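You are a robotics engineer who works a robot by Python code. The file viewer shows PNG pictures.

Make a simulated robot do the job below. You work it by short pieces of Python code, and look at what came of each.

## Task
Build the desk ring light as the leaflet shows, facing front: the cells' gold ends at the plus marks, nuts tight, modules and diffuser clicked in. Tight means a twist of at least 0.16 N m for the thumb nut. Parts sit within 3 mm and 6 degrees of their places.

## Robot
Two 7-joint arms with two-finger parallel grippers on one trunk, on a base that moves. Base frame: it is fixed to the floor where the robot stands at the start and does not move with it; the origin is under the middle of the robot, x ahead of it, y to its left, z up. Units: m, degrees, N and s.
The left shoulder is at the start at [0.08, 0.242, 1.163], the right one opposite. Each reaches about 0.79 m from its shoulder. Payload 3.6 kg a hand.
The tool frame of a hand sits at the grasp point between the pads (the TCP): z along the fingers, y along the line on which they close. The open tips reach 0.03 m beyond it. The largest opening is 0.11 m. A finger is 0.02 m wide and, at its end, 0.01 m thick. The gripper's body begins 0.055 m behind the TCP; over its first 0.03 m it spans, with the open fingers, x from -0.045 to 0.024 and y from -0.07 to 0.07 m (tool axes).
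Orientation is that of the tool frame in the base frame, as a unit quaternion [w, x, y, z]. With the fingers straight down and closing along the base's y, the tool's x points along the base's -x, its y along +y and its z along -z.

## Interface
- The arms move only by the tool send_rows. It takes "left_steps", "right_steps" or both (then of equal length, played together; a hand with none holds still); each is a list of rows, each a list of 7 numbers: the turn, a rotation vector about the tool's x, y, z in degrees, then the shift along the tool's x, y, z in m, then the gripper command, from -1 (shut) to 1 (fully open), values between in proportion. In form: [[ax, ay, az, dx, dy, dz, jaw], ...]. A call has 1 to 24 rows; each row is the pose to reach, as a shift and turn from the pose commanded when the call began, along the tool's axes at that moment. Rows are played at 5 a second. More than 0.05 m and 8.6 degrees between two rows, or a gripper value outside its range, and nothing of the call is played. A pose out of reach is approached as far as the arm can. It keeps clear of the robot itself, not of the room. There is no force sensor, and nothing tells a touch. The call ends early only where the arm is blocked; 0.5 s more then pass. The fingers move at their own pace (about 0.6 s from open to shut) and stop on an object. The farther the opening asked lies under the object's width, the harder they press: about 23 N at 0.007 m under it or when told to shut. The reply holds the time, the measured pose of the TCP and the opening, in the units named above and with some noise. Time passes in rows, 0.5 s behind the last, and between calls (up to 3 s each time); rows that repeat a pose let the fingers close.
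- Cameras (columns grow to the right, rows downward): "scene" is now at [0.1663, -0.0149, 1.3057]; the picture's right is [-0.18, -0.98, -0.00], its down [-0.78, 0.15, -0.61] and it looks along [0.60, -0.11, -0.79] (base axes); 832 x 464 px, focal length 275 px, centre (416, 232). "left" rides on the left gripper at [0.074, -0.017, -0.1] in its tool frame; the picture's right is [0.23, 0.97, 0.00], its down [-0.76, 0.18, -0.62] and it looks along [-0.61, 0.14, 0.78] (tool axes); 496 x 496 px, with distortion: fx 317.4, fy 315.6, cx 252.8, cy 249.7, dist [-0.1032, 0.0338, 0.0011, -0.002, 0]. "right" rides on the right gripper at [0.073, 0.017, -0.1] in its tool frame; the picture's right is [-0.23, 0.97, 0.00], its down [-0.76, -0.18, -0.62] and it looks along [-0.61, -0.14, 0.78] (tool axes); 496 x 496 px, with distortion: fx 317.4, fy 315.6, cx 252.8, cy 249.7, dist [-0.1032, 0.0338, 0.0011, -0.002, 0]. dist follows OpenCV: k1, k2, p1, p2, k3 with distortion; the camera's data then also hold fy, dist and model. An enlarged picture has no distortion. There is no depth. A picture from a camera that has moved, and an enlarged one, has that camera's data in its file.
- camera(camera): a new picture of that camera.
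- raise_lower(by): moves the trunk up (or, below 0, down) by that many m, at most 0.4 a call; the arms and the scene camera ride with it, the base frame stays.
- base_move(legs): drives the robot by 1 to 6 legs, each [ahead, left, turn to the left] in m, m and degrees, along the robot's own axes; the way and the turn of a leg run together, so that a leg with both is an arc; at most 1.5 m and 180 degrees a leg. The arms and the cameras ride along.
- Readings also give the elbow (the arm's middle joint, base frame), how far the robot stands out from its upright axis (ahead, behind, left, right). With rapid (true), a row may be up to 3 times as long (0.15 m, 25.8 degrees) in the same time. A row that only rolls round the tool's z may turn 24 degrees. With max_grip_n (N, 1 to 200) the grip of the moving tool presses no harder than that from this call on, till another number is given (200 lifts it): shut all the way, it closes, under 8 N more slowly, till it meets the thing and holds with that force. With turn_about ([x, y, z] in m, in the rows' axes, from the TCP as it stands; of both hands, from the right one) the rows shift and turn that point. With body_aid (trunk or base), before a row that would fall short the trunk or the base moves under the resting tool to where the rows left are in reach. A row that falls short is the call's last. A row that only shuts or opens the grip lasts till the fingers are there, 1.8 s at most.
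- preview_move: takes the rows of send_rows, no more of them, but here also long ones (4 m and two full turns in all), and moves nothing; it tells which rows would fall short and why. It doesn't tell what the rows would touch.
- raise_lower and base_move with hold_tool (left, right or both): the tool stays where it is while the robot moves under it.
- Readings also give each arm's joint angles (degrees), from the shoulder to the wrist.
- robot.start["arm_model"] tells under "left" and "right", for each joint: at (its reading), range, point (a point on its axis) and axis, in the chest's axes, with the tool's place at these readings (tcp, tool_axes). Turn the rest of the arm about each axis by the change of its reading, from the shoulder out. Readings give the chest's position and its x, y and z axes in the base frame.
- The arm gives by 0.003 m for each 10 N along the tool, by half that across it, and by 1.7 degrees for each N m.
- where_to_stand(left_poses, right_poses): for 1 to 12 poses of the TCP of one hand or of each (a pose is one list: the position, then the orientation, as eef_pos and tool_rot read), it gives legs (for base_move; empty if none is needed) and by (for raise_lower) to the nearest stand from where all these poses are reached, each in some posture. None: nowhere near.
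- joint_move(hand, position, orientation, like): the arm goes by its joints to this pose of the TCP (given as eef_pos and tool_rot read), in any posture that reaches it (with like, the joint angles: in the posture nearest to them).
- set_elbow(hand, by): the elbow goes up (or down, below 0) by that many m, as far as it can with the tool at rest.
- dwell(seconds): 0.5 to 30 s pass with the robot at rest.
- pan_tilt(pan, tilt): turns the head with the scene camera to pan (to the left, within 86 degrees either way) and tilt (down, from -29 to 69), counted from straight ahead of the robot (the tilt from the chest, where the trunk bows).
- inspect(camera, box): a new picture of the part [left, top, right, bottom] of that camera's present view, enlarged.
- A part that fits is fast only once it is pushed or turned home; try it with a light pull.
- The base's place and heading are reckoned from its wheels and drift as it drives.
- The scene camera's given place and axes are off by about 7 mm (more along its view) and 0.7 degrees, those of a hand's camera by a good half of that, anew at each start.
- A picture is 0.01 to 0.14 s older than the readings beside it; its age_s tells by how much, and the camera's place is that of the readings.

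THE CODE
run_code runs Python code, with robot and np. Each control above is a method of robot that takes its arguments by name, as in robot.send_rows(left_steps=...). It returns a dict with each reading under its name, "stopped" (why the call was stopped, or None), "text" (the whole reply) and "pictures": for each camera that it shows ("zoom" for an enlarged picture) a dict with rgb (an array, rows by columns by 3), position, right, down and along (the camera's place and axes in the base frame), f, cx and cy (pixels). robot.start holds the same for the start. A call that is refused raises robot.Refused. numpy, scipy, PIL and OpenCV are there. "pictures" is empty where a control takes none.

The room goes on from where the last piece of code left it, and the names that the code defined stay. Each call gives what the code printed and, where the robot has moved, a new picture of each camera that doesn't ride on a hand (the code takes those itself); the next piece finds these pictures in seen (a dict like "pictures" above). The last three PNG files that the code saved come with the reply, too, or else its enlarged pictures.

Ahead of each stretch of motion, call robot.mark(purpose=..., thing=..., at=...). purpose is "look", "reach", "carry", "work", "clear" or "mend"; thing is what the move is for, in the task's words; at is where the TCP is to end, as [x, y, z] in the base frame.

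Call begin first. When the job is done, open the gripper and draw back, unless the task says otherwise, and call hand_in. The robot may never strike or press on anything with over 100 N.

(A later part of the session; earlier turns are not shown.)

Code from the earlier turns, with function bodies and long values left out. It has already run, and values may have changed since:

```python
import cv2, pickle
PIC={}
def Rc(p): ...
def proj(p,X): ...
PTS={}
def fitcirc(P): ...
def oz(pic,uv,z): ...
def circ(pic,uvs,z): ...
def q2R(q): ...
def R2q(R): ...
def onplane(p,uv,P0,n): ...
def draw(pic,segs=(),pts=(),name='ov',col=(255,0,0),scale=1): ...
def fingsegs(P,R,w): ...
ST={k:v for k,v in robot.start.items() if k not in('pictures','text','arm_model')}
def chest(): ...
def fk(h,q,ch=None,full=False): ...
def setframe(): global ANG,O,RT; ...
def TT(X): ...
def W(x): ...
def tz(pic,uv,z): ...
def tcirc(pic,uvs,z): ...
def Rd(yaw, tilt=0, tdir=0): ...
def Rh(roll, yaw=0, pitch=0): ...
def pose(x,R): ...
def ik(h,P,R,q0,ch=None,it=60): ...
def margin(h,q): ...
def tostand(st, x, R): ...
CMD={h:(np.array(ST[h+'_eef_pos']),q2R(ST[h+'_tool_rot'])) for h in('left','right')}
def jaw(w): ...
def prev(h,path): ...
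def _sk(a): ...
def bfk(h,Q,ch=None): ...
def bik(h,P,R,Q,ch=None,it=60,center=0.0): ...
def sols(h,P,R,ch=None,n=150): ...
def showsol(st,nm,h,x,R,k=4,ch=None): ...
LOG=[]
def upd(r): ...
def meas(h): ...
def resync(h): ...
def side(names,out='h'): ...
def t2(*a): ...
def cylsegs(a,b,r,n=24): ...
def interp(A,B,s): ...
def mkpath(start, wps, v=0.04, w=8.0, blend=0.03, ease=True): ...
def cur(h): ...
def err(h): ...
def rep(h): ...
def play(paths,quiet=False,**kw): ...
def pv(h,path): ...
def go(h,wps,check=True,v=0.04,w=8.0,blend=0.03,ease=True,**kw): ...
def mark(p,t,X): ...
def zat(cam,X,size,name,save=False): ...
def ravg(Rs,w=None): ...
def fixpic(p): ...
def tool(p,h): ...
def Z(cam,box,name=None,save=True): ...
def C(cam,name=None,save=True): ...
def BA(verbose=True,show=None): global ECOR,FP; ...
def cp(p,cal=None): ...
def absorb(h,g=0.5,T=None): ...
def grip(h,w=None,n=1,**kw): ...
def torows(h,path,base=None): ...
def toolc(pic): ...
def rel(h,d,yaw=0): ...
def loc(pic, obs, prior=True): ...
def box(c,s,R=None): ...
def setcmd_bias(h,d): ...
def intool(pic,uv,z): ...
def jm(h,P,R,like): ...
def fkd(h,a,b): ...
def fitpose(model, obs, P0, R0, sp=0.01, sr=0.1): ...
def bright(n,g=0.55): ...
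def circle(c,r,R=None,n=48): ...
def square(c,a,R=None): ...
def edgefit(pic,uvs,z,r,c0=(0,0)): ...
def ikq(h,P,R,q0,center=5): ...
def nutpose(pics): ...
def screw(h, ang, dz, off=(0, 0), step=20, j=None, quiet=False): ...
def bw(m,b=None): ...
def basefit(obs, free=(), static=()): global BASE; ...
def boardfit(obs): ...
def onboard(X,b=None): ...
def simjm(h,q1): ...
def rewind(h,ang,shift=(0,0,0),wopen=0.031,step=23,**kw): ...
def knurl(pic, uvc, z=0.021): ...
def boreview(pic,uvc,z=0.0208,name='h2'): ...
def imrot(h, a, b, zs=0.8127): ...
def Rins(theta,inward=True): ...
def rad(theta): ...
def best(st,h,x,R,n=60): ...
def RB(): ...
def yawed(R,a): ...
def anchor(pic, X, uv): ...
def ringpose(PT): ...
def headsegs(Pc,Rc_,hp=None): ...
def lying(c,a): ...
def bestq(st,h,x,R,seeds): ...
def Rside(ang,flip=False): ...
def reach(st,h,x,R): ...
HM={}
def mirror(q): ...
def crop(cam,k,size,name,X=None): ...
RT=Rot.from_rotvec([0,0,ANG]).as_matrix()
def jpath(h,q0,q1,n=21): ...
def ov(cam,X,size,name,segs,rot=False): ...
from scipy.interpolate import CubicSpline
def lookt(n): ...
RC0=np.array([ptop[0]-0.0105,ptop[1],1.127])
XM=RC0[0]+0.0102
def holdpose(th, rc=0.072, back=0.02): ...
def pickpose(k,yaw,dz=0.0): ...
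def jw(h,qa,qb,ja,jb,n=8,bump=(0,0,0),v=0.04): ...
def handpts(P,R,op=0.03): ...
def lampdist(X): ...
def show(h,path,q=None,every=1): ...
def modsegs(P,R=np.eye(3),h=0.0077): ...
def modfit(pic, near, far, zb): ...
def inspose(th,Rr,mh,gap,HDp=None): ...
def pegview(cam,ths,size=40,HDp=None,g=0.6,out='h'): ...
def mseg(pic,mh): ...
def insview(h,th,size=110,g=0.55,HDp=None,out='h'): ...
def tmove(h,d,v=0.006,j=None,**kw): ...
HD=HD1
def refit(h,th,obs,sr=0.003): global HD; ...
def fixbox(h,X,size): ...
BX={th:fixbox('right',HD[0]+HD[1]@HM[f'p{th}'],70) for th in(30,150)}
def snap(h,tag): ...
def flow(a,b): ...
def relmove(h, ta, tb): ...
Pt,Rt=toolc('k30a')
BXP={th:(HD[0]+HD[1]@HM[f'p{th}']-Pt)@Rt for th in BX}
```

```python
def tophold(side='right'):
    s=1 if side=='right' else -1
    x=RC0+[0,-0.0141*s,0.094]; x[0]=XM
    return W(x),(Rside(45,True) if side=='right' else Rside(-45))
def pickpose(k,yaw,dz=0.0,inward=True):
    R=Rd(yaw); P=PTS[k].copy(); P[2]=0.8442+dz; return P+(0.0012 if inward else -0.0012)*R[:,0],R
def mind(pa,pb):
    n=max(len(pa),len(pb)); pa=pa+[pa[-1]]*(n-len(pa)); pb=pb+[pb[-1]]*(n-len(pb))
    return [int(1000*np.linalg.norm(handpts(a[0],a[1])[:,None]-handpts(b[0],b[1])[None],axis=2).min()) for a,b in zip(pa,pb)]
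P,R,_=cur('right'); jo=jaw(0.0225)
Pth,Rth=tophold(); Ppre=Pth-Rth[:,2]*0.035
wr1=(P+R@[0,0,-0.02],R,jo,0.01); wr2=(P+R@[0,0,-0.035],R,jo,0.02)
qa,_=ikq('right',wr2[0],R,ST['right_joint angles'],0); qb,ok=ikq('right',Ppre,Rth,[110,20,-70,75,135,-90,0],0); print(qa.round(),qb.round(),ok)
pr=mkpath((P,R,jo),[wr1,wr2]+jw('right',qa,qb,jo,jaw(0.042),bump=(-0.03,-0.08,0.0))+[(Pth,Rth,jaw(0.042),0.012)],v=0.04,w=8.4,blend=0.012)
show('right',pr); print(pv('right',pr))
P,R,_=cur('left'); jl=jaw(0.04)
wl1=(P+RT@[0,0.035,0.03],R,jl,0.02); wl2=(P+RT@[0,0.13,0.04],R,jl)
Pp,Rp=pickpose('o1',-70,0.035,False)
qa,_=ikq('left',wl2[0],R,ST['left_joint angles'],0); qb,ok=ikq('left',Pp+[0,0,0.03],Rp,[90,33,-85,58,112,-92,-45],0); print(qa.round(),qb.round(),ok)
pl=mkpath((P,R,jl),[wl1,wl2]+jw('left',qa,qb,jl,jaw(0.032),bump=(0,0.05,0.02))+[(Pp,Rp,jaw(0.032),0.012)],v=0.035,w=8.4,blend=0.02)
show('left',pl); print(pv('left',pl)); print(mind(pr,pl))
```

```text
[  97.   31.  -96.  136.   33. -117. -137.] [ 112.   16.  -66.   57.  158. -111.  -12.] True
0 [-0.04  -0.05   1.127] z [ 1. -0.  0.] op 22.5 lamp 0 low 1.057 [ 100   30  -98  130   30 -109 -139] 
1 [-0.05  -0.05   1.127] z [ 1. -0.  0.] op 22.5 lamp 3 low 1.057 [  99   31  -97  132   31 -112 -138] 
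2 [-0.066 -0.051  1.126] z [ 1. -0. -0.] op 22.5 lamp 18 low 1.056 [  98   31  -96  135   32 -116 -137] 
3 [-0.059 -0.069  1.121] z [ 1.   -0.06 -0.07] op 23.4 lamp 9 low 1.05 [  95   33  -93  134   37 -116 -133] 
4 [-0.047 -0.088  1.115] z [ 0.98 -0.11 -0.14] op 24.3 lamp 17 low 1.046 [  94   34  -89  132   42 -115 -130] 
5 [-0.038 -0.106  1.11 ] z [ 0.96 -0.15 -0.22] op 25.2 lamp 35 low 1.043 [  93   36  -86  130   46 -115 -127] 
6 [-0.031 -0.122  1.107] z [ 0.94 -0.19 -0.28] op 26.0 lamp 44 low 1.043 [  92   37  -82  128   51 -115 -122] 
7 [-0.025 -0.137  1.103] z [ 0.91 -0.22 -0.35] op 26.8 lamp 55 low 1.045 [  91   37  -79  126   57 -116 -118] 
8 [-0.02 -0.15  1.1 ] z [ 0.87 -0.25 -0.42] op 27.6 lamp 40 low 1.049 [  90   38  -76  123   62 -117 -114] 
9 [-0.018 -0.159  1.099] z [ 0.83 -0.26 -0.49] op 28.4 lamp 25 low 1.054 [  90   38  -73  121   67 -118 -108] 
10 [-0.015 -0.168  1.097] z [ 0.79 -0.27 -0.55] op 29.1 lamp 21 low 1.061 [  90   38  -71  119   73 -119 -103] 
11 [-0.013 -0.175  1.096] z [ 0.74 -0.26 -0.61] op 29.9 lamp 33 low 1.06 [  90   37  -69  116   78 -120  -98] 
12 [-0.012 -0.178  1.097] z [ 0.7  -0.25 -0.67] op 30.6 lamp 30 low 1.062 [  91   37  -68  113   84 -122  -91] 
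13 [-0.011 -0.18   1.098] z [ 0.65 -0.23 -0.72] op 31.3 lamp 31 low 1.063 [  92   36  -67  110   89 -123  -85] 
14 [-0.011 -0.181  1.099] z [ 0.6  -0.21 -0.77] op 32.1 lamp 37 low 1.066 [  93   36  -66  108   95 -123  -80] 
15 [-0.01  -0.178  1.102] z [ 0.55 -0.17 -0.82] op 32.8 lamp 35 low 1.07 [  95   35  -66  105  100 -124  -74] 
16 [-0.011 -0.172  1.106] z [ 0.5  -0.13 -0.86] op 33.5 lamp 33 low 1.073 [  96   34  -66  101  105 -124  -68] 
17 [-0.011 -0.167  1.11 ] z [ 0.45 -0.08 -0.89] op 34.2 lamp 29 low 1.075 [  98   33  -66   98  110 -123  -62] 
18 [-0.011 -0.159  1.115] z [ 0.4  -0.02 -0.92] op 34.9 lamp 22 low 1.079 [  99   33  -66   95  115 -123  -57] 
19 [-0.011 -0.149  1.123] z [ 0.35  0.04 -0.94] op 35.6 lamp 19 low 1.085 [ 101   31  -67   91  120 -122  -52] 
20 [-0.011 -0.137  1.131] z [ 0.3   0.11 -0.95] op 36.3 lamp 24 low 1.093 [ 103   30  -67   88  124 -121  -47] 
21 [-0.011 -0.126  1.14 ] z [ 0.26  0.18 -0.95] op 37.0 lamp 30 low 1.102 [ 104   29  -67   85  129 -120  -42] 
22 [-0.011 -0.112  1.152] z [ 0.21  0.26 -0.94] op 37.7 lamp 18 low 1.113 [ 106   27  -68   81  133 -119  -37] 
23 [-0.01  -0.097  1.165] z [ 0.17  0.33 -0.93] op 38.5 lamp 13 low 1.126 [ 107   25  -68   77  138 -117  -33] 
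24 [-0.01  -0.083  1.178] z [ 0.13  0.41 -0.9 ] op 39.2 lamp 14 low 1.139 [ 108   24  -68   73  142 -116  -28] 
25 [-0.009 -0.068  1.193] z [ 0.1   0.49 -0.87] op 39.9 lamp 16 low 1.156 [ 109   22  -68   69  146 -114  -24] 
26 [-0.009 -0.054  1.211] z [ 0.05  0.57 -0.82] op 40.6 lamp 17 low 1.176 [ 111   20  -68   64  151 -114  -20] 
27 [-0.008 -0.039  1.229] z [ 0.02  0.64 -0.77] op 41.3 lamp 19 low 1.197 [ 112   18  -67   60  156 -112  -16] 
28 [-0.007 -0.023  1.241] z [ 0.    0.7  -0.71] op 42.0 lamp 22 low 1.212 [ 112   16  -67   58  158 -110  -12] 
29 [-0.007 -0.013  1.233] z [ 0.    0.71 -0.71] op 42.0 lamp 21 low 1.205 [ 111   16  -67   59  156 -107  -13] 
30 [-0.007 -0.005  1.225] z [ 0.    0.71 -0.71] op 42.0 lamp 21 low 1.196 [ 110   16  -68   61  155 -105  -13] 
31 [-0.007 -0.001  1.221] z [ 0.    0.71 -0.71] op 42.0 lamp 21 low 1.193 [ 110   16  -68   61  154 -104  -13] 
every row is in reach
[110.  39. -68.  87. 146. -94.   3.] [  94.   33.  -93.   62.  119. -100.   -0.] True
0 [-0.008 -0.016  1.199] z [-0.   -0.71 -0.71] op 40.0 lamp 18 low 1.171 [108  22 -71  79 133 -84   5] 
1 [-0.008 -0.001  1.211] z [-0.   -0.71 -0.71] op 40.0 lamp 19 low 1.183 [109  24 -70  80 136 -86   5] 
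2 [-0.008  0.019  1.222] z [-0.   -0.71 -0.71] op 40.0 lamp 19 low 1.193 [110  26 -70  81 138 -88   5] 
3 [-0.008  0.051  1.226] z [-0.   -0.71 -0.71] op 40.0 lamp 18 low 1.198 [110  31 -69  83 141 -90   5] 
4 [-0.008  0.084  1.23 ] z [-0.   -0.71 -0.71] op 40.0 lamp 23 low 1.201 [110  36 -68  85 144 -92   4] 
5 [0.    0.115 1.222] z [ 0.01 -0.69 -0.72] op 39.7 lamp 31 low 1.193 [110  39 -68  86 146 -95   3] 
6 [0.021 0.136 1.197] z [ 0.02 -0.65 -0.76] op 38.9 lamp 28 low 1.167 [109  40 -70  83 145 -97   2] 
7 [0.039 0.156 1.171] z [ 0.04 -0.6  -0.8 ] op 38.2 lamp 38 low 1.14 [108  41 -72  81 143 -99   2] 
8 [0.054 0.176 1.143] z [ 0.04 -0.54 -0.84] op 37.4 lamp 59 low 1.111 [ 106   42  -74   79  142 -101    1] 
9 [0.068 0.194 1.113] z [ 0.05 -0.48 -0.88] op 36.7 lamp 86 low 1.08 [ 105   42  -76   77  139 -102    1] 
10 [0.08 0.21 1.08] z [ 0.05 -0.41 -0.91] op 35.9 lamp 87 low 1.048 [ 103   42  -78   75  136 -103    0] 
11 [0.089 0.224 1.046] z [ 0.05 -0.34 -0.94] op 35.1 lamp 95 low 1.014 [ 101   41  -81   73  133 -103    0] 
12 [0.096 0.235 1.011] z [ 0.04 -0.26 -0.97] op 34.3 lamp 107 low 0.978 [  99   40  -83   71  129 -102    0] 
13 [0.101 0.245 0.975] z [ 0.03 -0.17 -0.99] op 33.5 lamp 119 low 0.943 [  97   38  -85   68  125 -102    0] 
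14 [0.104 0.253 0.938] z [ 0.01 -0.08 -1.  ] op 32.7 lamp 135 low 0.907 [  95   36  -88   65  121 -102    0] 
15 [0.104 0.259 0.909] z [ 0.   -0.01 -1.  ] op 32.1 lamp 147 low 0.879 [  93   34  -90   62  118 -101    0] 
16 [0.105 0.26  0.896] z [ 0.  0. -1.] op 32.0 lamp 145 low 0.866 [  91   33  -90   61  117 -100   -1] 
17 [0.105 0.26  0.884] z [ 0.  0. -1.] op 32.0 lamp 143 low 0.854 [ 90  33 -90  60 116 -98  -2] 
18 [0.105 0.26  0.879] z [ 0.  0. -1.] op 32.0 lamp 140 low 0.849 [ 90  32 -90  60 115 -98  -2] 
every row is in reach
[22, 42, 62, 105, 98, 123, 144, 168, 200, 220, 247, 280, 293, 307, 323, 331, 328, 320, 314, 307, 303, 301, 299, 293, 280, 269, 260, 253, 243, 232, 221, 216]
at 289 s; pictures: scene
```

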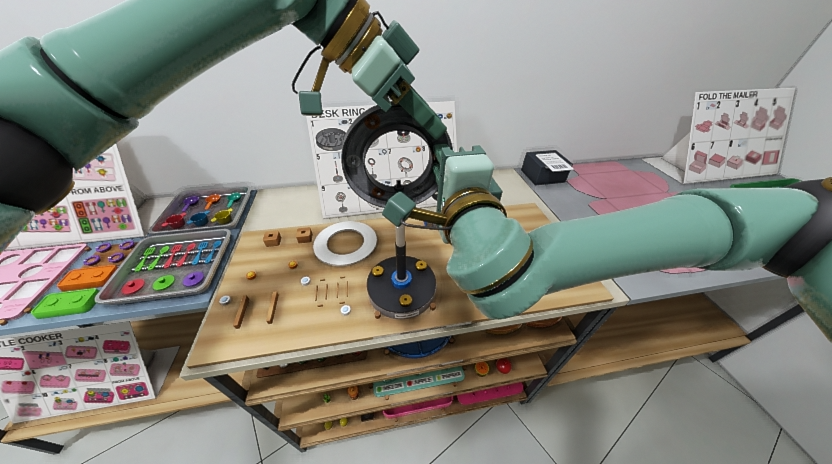

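```python
P,R,_=cur('right'); Ppre=Pth-Rth[:,2]*0.04
qa,_=ikq('right',wr2[0],R,ST['right_joint angles'],0); qb,ok=ikq('right',Ppre,Rth,[105,16,-58,60,150,-115,-5],0); print(qa.round(),qb.round(),ok)
def jw2(h,qa,qb,ja,jb,pts,n=10,v=0.04):
    # orientations from the joint path, positions along a spline through pts (table frame, evenly spread)
    p,r,pt=jpath(h,qa,qb,n+1); s=np.linspace(0,1,n+1)
    K=np.array([TT(p[0])]+list(pts)+[TT(p[-1])]); c=CubicSpline(np.linspace(0,1,len(K)),K,bc_type='natural')
    return [(W(c(s[i])),r[i],ja+(jb-ja)*s[i],v) for i in range(1,n+1)]
pr=mkpath((P,R,jo),[wr1,wr2]+jw2('right',qa,qb,jo,jaw(0.042),[(-0.07,-0.13,1.15),(-0.045,-0.16,1.20),(-0.02,-0.115,1.25)])+[(Pth,Rth,jaw(0.042),0.012)],v=0.04,w=8.45,blend=0.012)
show('right',pr,every=2); print(pv('right',pr))
P,R,_=cur('left')
Pp,Rp=pickpose('o1',-45,0.035,False)
qa,_=ikq('left',wl2[0],R,ST['left_joint angles'],0); qb,ok=ikq('left',Pp+[0,0,0.03],Rp,[90,33,-85,58,112,-92,-45],0); print(qa.round(),qb.round(),ok)
pl=mkpath((P,R,jl),[wl1,wl2]+jw('left',qa,qb,jl,jaw(0.032),bump=(0,0.05,0.02))+[(Pp,Rp,jaw(0.032),0.012)],v=0.03,w=8.4,blend=0.02)
show('left',pl,every=3); print(pv('left',pl)); print(mind(pr,pl))
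```

```text
[  97.   31.  -96.  136.   33. -117. -137.] [ 109.   14.  -57.   57.  154. -118.   -6.] True
0 [-0.04  -0.05   1.127] z [ 1. -0.  0.] op 22.5 lamp 0 low 1.057 [ 100   30  -98  130   30 -109 -139] 
2 [-0.065 -0.05   1.127] z [ 1. -0. -0.] op 22.5 lamp 18 low 1.057 [  98   31  -96  135   32 -115 -137] 
4 [-0.072 -0.08   1.133] z [ 0.99 -0.11 -0.12] op 24.2 lamp 26 low 1.062 [  93   33  -85  137   46 -124 -128] 
6 [-0.072 -0.108  1.141] z [ 0.95 -0.19 -0.25] op 25.8 lamp 38 low 1.074 [  89   34  -74  136   61 -133 -116] 
8 [-0.069 -0.129  1.151] z [ 0.89 -0.25 -0.37] op 27.4 lamp 53 low 1.095 [  88   33  -65  133   77 -141 -101] 
10 [-0.064 -0.146  1.163] z [ 0.82 -0.27 -0.5 ] op 28.9 lamp 65 low 1.123 [  92   34  -61  128   93 -146  -86] 
12 [-0.056 -0.156  1.178] z [ 0.74 -0.26 -0.62] op 30.4 lamp 70 low 1.144 [  97   34  -60  120  104 -145  -74] 
14 [-0.048 -0.159  1.195] z [ 0.65 -0.22 -0.72] op 31.8 lamp 77 low 1.163 [ 103   33  -61  111  114 -142  -64] 
16 [-0.039 -0.155  1.212] z [ 0.56 -0.14 -0.81] op 33.2 lamp 75 low 1.18 [ 108   31  -62  102  122 -139  -55] 
18 [-0.032 -0.145  1.228] z [ 0.47 -0.04 -0.88] op 34.6 lamp 72 low 1.191 [ 112   29  -63   92  129 -136  -47] 
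20 [-0.025 -0.13   1.242] z [ 0.37  0.09 -0.92] op 36.0 lamp 68 low 1.203 [ 115   26  -65   82  136 -133  -40] 
22 [-0.019 -0.11   1.25 ] z [ 0.28  0.23 -0.93] op 37.4 lamp 61 low 1.212 [ 117   23  -66   73  142 -129  -32] 
24 [-0.015 -0.087  1.254] z [ 0.18  0.38 -0.91] op 38.9 lamp 53 low 1.214 [ 117   20  -66   65  148 -125  -25] 
26 [-0.011 -0.061  1.253] z [ 0.1   0.54 -0.84] op 40.3 lamp 39 low 1.217 [ 116   18  -66   60  153 -120  -18] 
28 [-0.008 -0.034  1.249] z [ 0.01  0.68 -0.73] op 41.7 lamp 28 low 1.219 [ 113   16  -65   57  158 -114  -12] 
30 [-0.007 -0.013  1.233] z [ 0.    0.71 -0.71] op 42.0 lamp 21 low 1.205 [ 110   16  -66   59  156 -108  -12] 
32 [-0.007 -0.001  1.221] z [ 0.    0.71 -0.71] op 42.0 lamp 21 low 1.193 [ 109   15  -66   61  153 -105  -12] 
every row is in reach
[110.  39. -68.  87. 146. -94.   3.] [ 96.  33. -96.  62. 121. -98.  24.] True
0 [-0.008 -0.015  1.199] z [-0.   -0.71 -0.71] op 40.0 lamp 18 low 1.171 [108  22 -71  79 133 -84   5] 
3 [-0.008  0.048  1.226] z [-0.   -0.71 -0.71] op 40.0 lamp 18 low 1.198 [110  30 -69  83 140 -90   5] 
6 [0.015 0.129 1.205] z [ 0.02 -0.66 -0.75] op 39.2 lamp 26 low 1.174 [109  40 -70  84 145 -96   5] 
9 [0.065 0.189 1.119] z [ 0.04 -0.49 -0.87] op 36.8 lamp 77 low 1.084 [ 106   42  -78   77  141 -100   10] 
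12 [0.095 0.233 1.015] z [ 0.04 -0.27 -0.96] op 34.4 lamp 102 low 0.981 [ 102   40  -87   71  131 -100   16] 
15 [0.105 0.259 0.91 ] z [ 0.   -0.01 -1.  ] op 32.1 lamp 149 low 0.88 [ 95  34 -95  62 121 -98  23] 
18 [0.105 0.26  0.879] z [ 0.  0. -1.] op 32.0 lamp 140 low 0.849 [ 92  32 -95  60 118 -94  21] 
every row is in reach
[23, 42, 62, 97, 113, 130, 151, 176, 189, 216, 251, 278, 300, 325, 343, 344, 343, 345, 347, 347, 346, 337, 328, 319, 308, 297, 285, 273, 259, 245, 235, 224, 220]
at 289 s; pictures: scene
```

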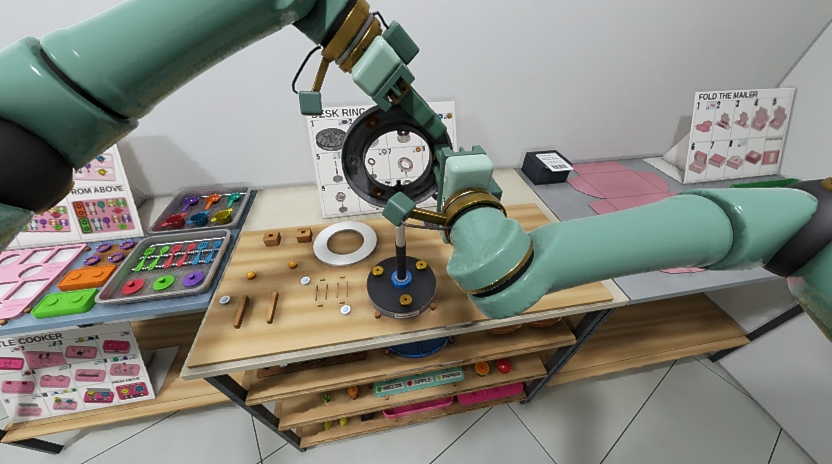

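```python
def jw2(h,qa,qb,ja,jb,pts,n=10,v=0.04,geo=0.0):
    p,r,pt=jpath(h,qa,qb,n+1); s=np.linspace(0,1,n+1)
    K=np.array([TT(p[0])]+list(pts)+[TT(p[-1])]); c=CubicSpline(np.linspace(0,1,len(K)),K,bc_type='natural')
    out=[]
    for i in range(1,n+1):
        Rg=interp((p[0],r[0],0),(p[-1],r[-1],0),s[i])[1]; R=interp((p[0],r[i],0),(p[0],Rg,0),geo)[1]
        out.append((W(c(s[i])),R,ja+(jb-ja)*s[i],v))
    return out
P,R,_=cur('right')
qa,_=ikq('right',wr2[0],R,ST['right_joint angles'],0); qb,ok=ikq('right',Ppre,Rth,[105,16,-58,60,150,-115,-5],0)
pr=mkpath((wr2[0],R,jo),jw2('right',qa,qb,jo,jaw(0.042),[(-0.07,-0.13,1.15),(-0.045,-0.16,1.20),(-0.02,-0.115,1.25)],geo=0.4),v=0.04,w=8.3,blend=0.012)
show('right',pr,q=qa,every=2); print(pv('right',[wr2[:3]]+pr))
P,R,_=cur('left')
Pp,Rp=pickpose('o1',-100,0.035,False)
qa,_=ikq('left',wl2[0],R,ST['left_joint angles'],0); qb,ok=ikq('left',Pp+[0,0,0.03],Rp,[90,33,-85,58,112,-92,-45],0); print(qa.round(),qb.round(),ok)
pl=mkpath((P,R,jl),[wl1,wl2]+jw('left',qa,qb,jl,jaw(0.032),bump=(0,0.05,0.02),v=0.03)+[(Pp,Rp,jaw(0.032),0.012)],v=0.03,w=8.4,blend=0.02)
show('left',pl,every=3); print(pv('left',pl)); print(mind(pr,pl))
```

```text
0 [-0.071 -0.071  1.131] z [ 1.   -0.01 -0.03] op 23.7 lamp 23 low 1.06 [  98   35  -95  138   34 -113 -137] 
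2 [-0.067 -0.139  1.158] z [ 0.99 -0.04 -0.11] op 28.3 lamp 61 low 1.084 [ 102   49  -89  139   41  -99 -134] 
4 [-0.046 -0.159  1.197] z [ 0.98 -0.09 -0.18] op 32.0 lamp 81 low 1.125 [ 105   49  -81  133   53  -98 -126] 
6 [-0.044 -0.159  1.203] z [ 0.93 -0.18 -0.3 ] op 32.5 lamp 82 low 1.142 [ 108   44  -78  129   69 -110 -110] 
8 [-0.043 -0.158  1.205] z [ 0.86 -0.24 -0.45] op 32.7 lamp 75 low 1.162 [ 111   40  -77  123   85 -119  -94] 
10 [-0.041 -0.157  1.208] z [ 0.77 -0.25 -0.59] op 32.9 lamp 74 low 1.174 [ 115   37  -77  116   99 -123  -81] 
12 [-0.04  -0.156  1.21 ] z [ 0.66 -0.22 -0.72] op 33.1 lamp 78 low 1.179 [ 118   35  -78  108  111 -123  -71] 
14 [-0.039 -0.155  1.213] z [ 0.54 -0.15 -0.83] op 33.3 lamp 75 low 1.181 [ 120   34  -79  100  121 -122  -63] 
16 [-0.038 -0.153  1.215] z [ 0.43 -0.04 -0.9 ] op 33.5 lamp 74 low 1.179 [ 122   34  -79   93  129 -120  -57] 
18 [-0.036 -0.152  1.218] z [ 0.34  0.1  -0.93] op 33.7 lamp 74 low 1.18 [ 122   34  -80   86  137 -117  -50] 
20 [-0.035 -0.151  1.221] z [ 0.27  0.26 -0.93] op 33.9 lamp 75 low 1.182 [ 121   35  -80   81  144 -114  -44] 
22 [-0.034 -0.15   1.224] z [ 0.22  0.42 -0.88] op 34.2 lamp 78 low 1.184 [ 120   36  -79   78  150 -109  -38] 
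24 [-0.02  -0.111  1.25 ] z [ 0.16  0.55 -0.82] op 37.3 lamp 66 low 1.213 [ 122   30  -80   68  158 -107  -29] 
26 [-0.009 -0.045  1.251] z [ 0.03  0.68 -0.73] op 41.2 lamp 32 low 1.221 [ 118   20  -76   59  163 -107  -18] 
27 [-0.007 -0.029  1.249] z [ 0.    0.71 -0.71] op 42.0 lamp 28 low 1.221 [ 116   17  -73   56  163 -108  -15] 
every row is in reach
[110.  39. -68.  87. 146. -94.   3.] [  92.   34.  -89.   62.  118. -102.  -29.] True
0 [-0.008 -0.015  1.199] z [-0.   -0.71 -0.71] op 40.0 lamp 18 low 1.171 [108  22 -71  79 133 -84   5] 
3 [-0.008  0.049  1.226] z [-0.   -0.71 -0.71] op 40.0 lamp 18 low 1.198 [110  31 -69  83 141 -90   5] 
6 [0.011 0.126 1.21 ] z [ 0.02 -0.67 -0.74] op 39.3 lamp 28 low 1.181 [109  40 -69  85 145 -97   0] 
9 [0.052 0.174 1.148] z [ 0.05 -0.55 -0.83] op 37.5 lamp 60 low 1.116 [ 105   42  -72   79  141 -102   -7] 
12 [0.082 0.214 1.075] z [ 0.05 -0.4  -0.92] op 35.7 lamp 104 low 1.042 [ 101   41  -75   75  134 -105  -15] 
15 [0.099 0.241 0.993] z [ 0.04 -0.21 -0.98] op 33.9 lamp 135 low 0.96 [  95   39  -79   69  125 -106  -22] 
18 [0.104 0.259 0.91 ] z [ 0.   -0.01 -1.  ] op 32.1 lamp 151 low 0.88 [  90   34  -83   63  116 -105  -28] 
21 [0.104 0.26  0.879] z [ 0.  0. -1.] op 32.0 lamp 149 low 0.849 [  87   32  -83   60  112 -101  -31] 
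every row is in reach
[35, 83, 117, 121, 131, 153, 179, 197, 223, 243, 258, 279, 296, 311, 326, 343, 340, 339, 345, 356, 358, 359, 359, 349, 328, 300, 267, 252]
at 289 s; pictures: scene
```

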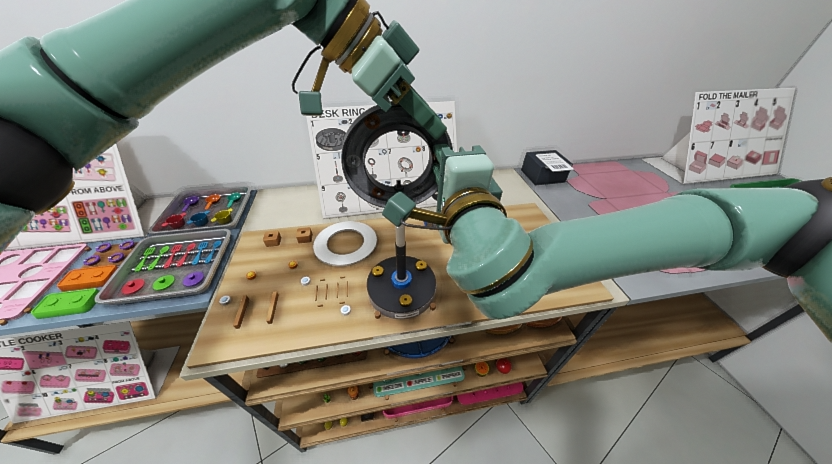

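```python
P,R,_=cur('right'); Pl,Rl,_=cur('left')
mark('clear','orange module',wr2[0])
play({'right':[(P,R,jo),(P+R@[0,0,-0.005],R,jo),(P+R@[0,0,-0.015],R,jo),(P+R@[0,0,-0.027],R,jo),(wr2[0],R,jo),(wr2[0],R,jo)],'left':[(Pl,Rl,-1.0)]*5+[(Pl,Rl,jl)]})
zat('right',HD[0]+HD[1]@HM['p90'],110,'f1',False); side([bright('f1'),C('left')['rgb']],'h')
```

```text
right t 290.8 tcp [-0.0725 -0.0482  1.1261] err mm [-2.6  2.  -0.4] deg [0.05 0.06 0.1 ] open 0.0223 q [  98   30  -96  136   34 -118 -136] chest [0.0916, -0.0748, 1.1657]
left t 290.8 tcp [-0.0087 -0.0235  1.1917] err mm [-0.4 -0.  -0.4] deg [0.06 0.04 0.2 ] open 0.0401 q [108  21 -71  79 132 -83   4] chest [0.0916, -0.0748, 1.1657]
at 291 s; pictures: scene, h.png
```

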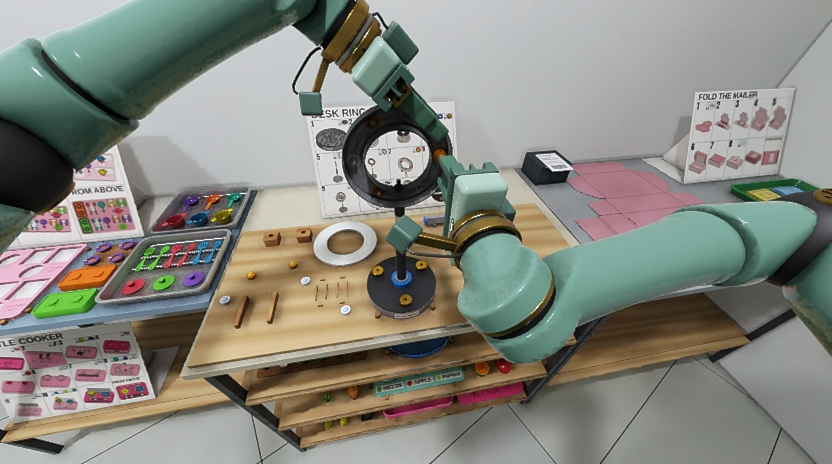

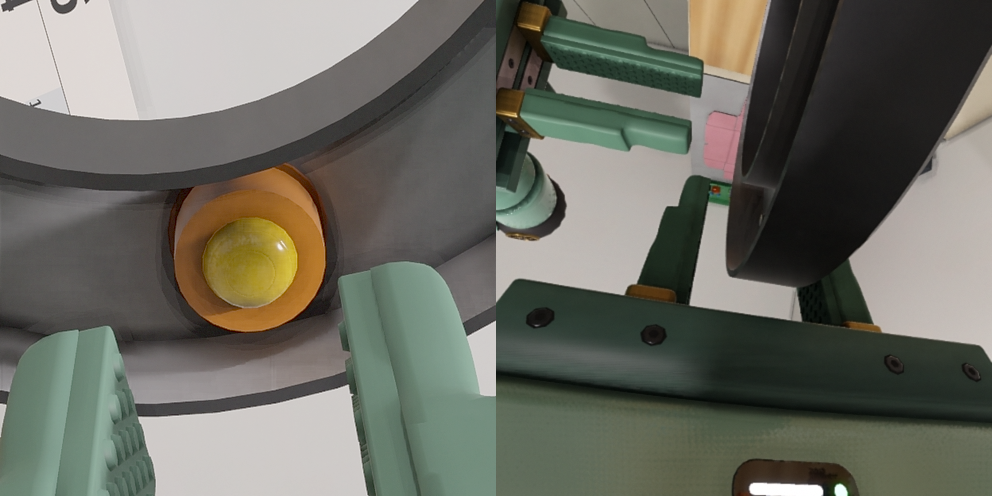

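```python
qa=np.array(ST['right_joint angles']); qa,_=ikq('right',*CMD['right'],qa,0); qb,ok=ikq('right',Ppre,Rth,[105,16,-58,60,150,-115,-5],0)
prf=mkpath(cur('right'),jw2('right',qa,qb,jo,jaw(0.042),[(-0.07,-0.13,1.15),(-0.045,-0.16,1.20),(-0.02,-0.115,1.25)]),v=0.04,w=8.45,blend=0.012,ease=False)
print(len(prf),len(pl)); t=pv('right',prf); print(t); assert 'every row' in t
mark('reach','orange module',pickpose('o1',-100,0,False)[0])
play({'right':prf[:24],'left':pl})
zat('left',PTS['o1'],70,'m1',False)
pegview('scene',(330,30,210),out='h')
side([draw('m1',modsegs(PTS['o1']),name=None),C('right')['rgb']],'h2'); print(proj(cp('m1'),PTS['o1']))
```

```text
26 22
every row is in reach
right t 296.6 tcp [-0.0115 -0.0535  1.2534] err mm [-1.3  2.9  0.6] deg [-0.17 -0.24 -0.07] open 0.0405 q [ 116   18  -69   60  155 -117  -18] chest [0.0916, -0.0748, 1.1659]
left t 296.6 tcp [0.1025 0.2603 0.8792] err mm [-1.5  0.8  0. ] deg [-0.24 -0.09  0.08] open 0.033 q [  86   33  -83   61  112 -101  -30] chest [0.0916, -0.0748, 1.1659]
330 [418.1 237.6] [415.2 219.8]
30 [412.2 231.2] [403.7 214.2]
210 [412.5 234.7] [409.4 212.8]
[[244.2928 247.4603]]
at 297 s; pictures: scene, h.png, h2.png
```

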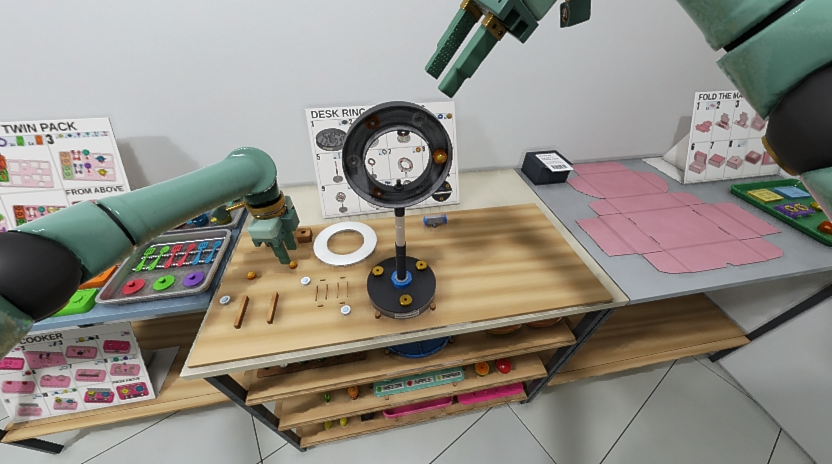

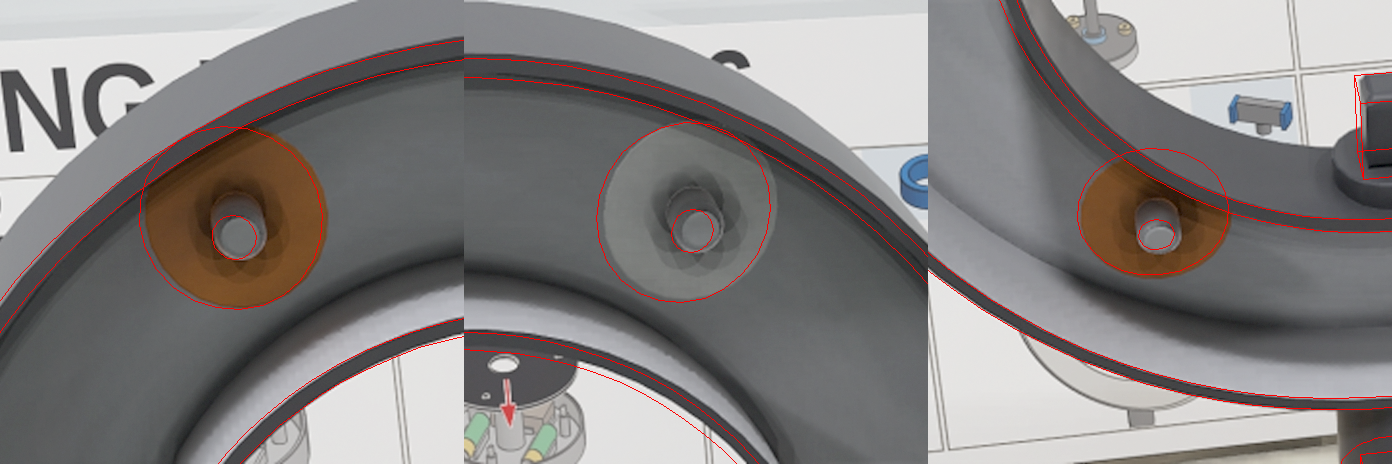

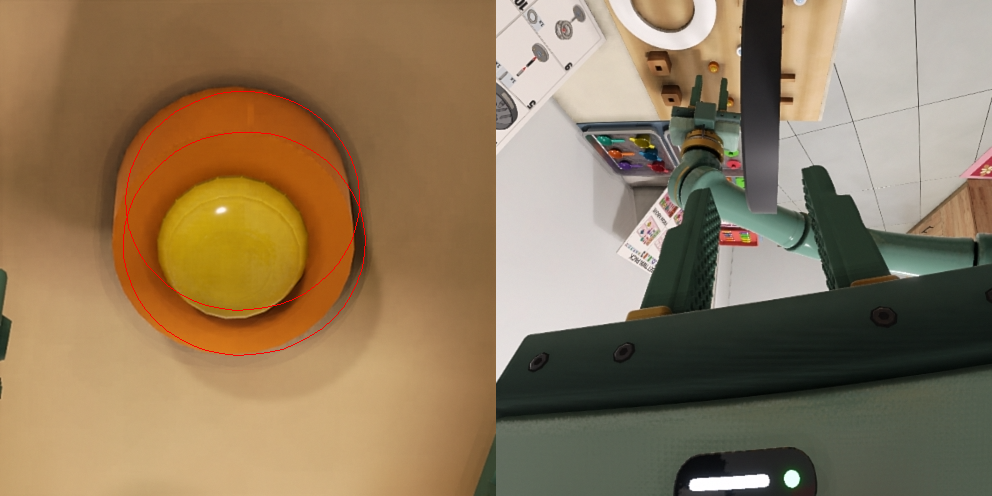

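```python
x=tz('m1',(233,246),0.8204); print(x,TT(PTS['o1'])); PTS['o1']=W((x*2+TT(PTS['o1']))/3)
Pg,Rg=pickpose('o1',-100,0,False)
pl=mkpath(cur('left'),[(Pg+[0,0,0.012],Rg,jaw(0.032),0.012),(Pg,Rg,jaw(0.032),0.004)],blend=0.003)
Pth2=Pth+RT@[0.0008,-0.001,0]
pr=mkpath(cur('right'),[(Ppre+Rth[:,2]*0.012,Rth,jaw(0.042),0.02),(Pth2,Rth,jaw(0.042),0.01)],blend=0.012)
play({'right':pr,'left':pl})
zat('left',PTS['o1'],110,'m1',False); C('right','r5',False)
print((PTS['o1']-toolc('m1')[0])@toolc('m1')[1], TT(toolc('m1')[0]), TT(toolc('r5')[0])-TT(Pth))
side([draw('m1',modsegs(PTS['o1']),name=None),draw('r5',headsegs(W(RC0),RT),name=None)],'h2')
Z('scene',[340,70,470,143],'hd')
```

```text
[0.1033 0.2608 0.8204] [0.1042 0.2607 0.8204]
right t 298.1 tcp [-0.0077  0.0009  1.2199] err mm [-1.4  2.7 -1.1] deg [-0.14 -0.22  0.39] open 0.0411 q [ 108   15  -64   62  152 -106  -11] chest [0.0915, -0.0747, 1.1661]
left t 298.1 tcp [0.1029 0.2598 0.8441] err mm [-0.4  0.2 -0.1] deg [0.16 0.01 0.08] open 0.033 q [ 83  31 -83  58 108 -97 -34] chest [0.0915, -0.0747, 1.1661]
[ 0.0011 -0.0002  0.0236] [0.1036 0.2596 0.844 ] [-0.0011  0.0011 -0.0008]
at 298 s; pictures: scene, h2.png, hd.png
```

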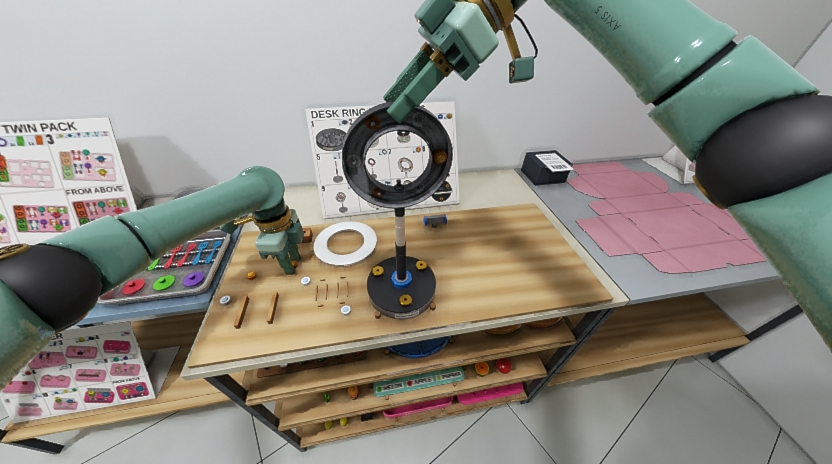

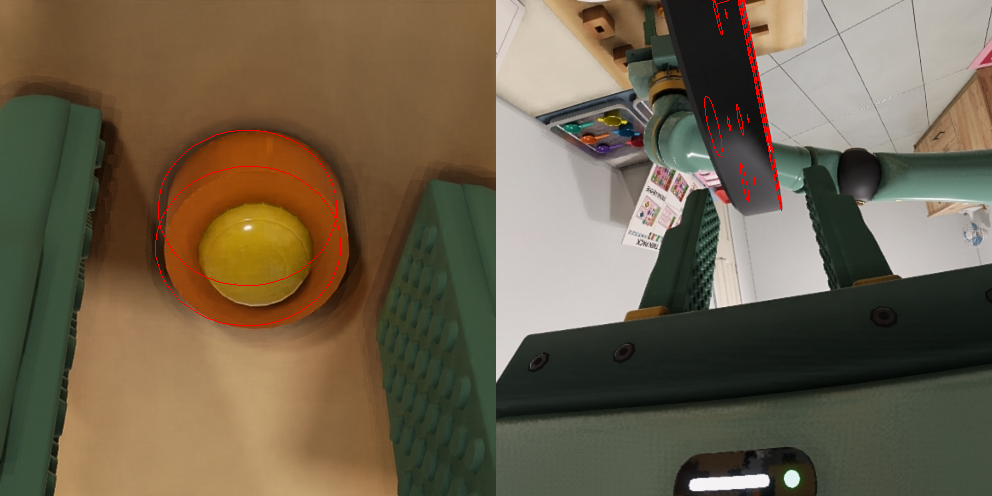

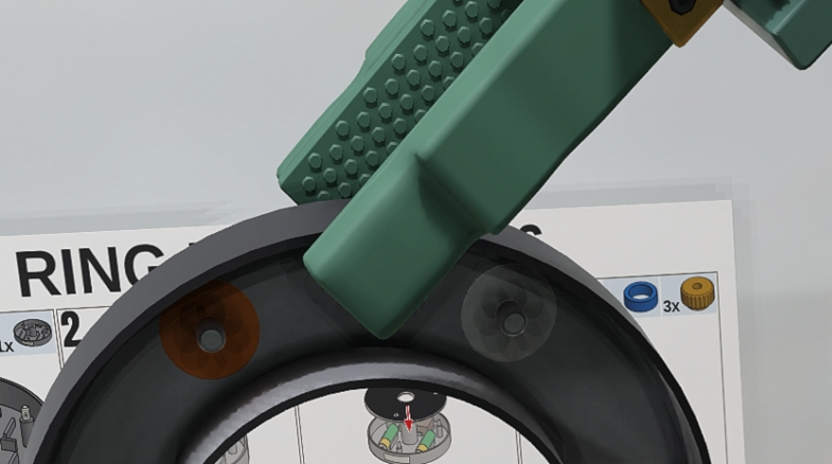

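```python
Pr,Rr=rel('right',[0.0006,-0.001,0.0007]); Pl,Rl=CMD['left']
play({'right':[(Pr,Rr,jaw(0.03)),(Pr,Rr,-1.0),(Pr,Rr,-1.0)],'left':[(Pl,Rl,jaw(0.024)),(Pl,Rl,-1.0),(Pl,Rl,-1.0)]})
zat('left',PTS['o1'],90,'m1',False); C('right','r5',False)
print(TT(toolc('r5')[0])-TT(Pth))
HD=(W(RC0),RT.copy())
side([bright('m1'),draw('r5',headsegs(*HD),name=None)],'h2')
pegview('scene',(330,30,210),out='h')
```

```text
right t 299.0 tcp [-0.0068 -0.0014  1.2206] err mm [-1.2  1.3 -1.1] deg [-0.22 -0.15  0.42] open 0.0196 q [ 108   15  -64   61  152 -107  -11] chest [0.0916, -0.0747, 1.1661]
left t 299.0 tcp [0.1034 0.2596 0.8444] err mm [ 0.1 -0.1  0.2] deg [0.16 0.01 0.08] open 0.0176 q [ 83  31 -83  57 108 -97 -34] chest [0.0916, -0.0747, 1.1661]
[ 0.0001 -0.0008  0.0001]
330 [413.8 229. ] [410.6 211.6]
30 [417.3 233.5] [408.5 216.8]
210 [418.1 226.3] [414.8 204.7]
at 299 s; pictures: scene, h2.png, h.png
```

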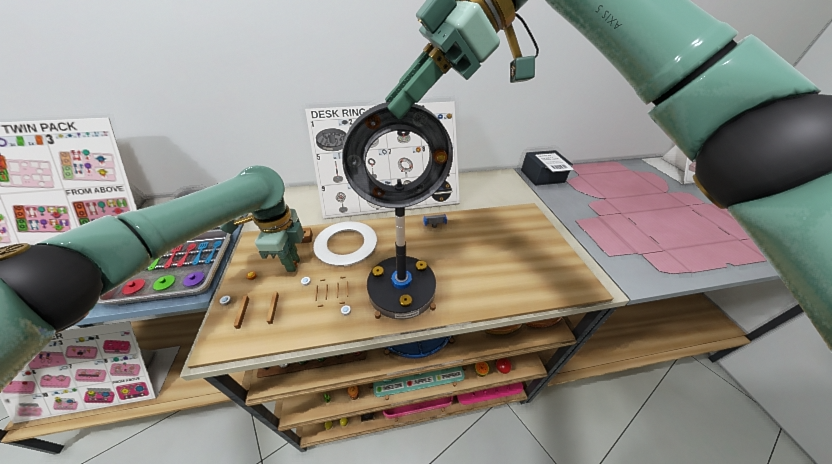

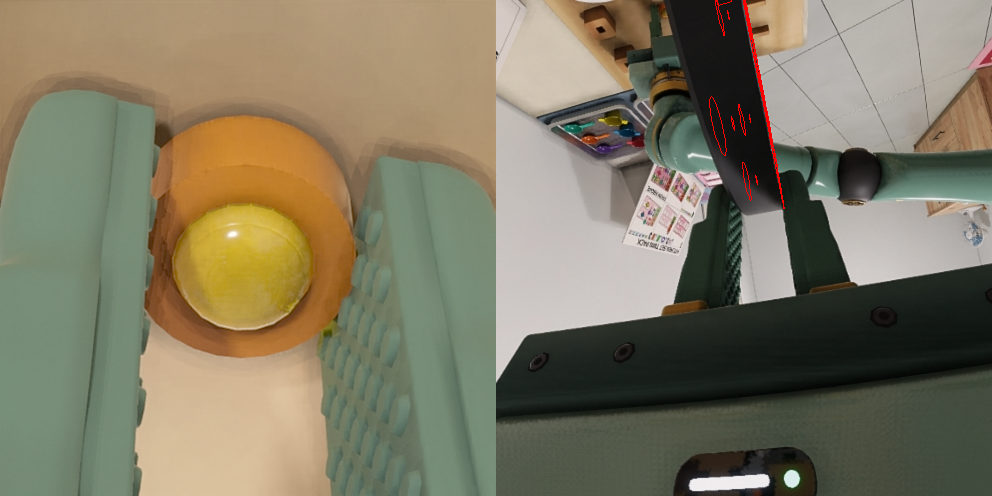

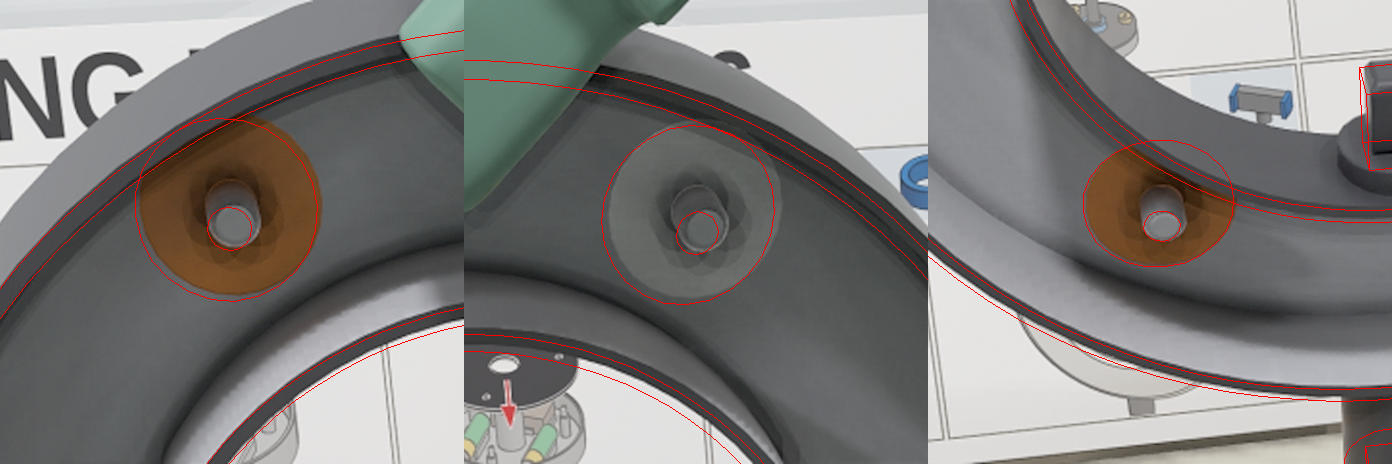

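```python
Pt,Rt=toolc('m1'); zb=Pt[2]-0.8127; print(zb)
mh=modfit('m1',[(255,115),(190,133),(320,143)],[(248,357),(180,338),(310,338)],zb)
def carryplan(th,inward,seed,pts,gap=0.027):
    Ri=Rins(th,inward); Ps=inspose(th,Ri,mh,gap)
    Pl0,Rl0=rel('left',[0,0,0.035])
    qa,_=ikq('left',Pl0,Rl0,ST['left_joint angles'],0); qb,ok=ikq('left',Ps+RT@[-0.012,0,0],Ri,seed,2); print(qa.round(),qb.round(),ok)
    p=mkpath(cur('left'),[(Pl0,Rl0,-1.0,0.02)]+jw2('left',qa,qb,-1,-1,pts)+[(Ps,Ri,-1.0,0.006)],v=0.04,w=8.3,blend=0.012,ease=False)
    show('left',p,every=2); print(len(p),pv('left',p)); print(mind(p,[cur('right')])); return p
pl=carryplan(330,False,[75,0,-70,121,25,-138,-50],[(0.07,0.26,0.96),(0.0,0.22,1.05),(-0.06,0.14,1.13)])
```

```text
0.031553330307837135
mod [0.66 0.29] res [ 0.26 -0.12 -0.03  0.15  0.05 -0.06]
[  86.   32.  -83.   60.  112. -102.  -31.] [  61.   -2.  -58.  127.   12. -140.  -56.] True
0 [0.103 0.26  0.864] z [ 0.  0. -1.] op 0.0 lamp 150 low 0.834 [  85   32  -83   59  110 -100  -32] 
2 [0.096 0.262 0.902] z [ 0.06  0.08 -0.99] op 0.0 lamp 120 low 0.87 [  89   35  -84   69  109 -105  -33] 
4 [0.083 0.262 0.934] z [ 0.19  0.15 -0.97] op 0.0 lamp 94 low 0.902 [  91   39  -85   82  105 -108  -36] 
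6 [0.062 0.257 0.971] z [ 0.35  0.18 -0.92] op 0.0 lamp 81 low 0.938 [  94   44  -86   97   99 -111  -38] 
8 [0.031 0.242 1.013] z [ 0.54  0.15 -0.83] op 0.0 lamp 66 low 0.981 [  98   48  -86  114   93 -114  -37] 
10 [-0.007  0.213  1.059] z [ 0.72  0.07 -0.69] op 0.0 lamp 51 low 1.029 [ 101   48  -86  129   88 -119  -32] 
12 [-0.044  0.168  1.107] z [ 0.88 -0.03 -0.48] op 0.0 lamp 62 low 1.077 [ 106   42  -89  138   84 -129  -19] 
14 [-0.068  0.111  1.148] z [ 0.97 -0.08 -0.23] op 0.0 lamp 23 low 1.095 [ 113   28  -95  139   87 -147    5] 
16 [-0.075  0.05   1.18 ] z [ 1.   -0.01 -0.01] op 0.0 lamp 28 low 1.107 [ 126    9 -107  128  102 -162   40] 
18 [-0.064  0.045  1.182] z [ 1. -0.  0.] op 0.0 lamp 16 low 1.108 [ 123   10 -105  125   98 -162   36] 
19 every row is in reach
[225, 208, 190, 176, 160, 148, 141, 140, 144, 149, 137, 119, 101, 90, 80, 45, 17, 10, 6]
at 299 s; pictures: scene
```

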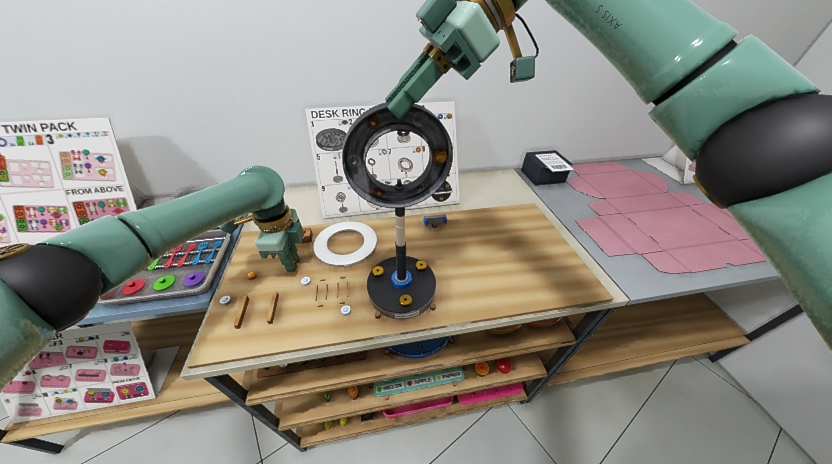

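```python
mark('carry','orange module',inspose(330,Rins(330,False),mh,-0.0054))
play({'left':pl})
insview('left',330)
pegview('left',(30,270),size=60,g=0.5,out='h2')
```

```text
left t 303.3 tcp [-0.0642  0.0438  1.1809] err mm [-0.5 -1.5 -0.8] deg [-0.02  0.   -0.08] open 0.0175 q [ 135    6 -114  125   93 -144   34] chest [0.0911, -0.0749, 1.1661]
peg-module in tool mm [ 0.59 -0.17 26.99] peg px(x2) [495. 393.] tilt [ 0.   -0.07]
30 [243.5 249.2] [230.3 208.1]
270 [247.8 248.5] [265.9 210.4]
at 303 s; pictures: scene, h.png, h2.png
```

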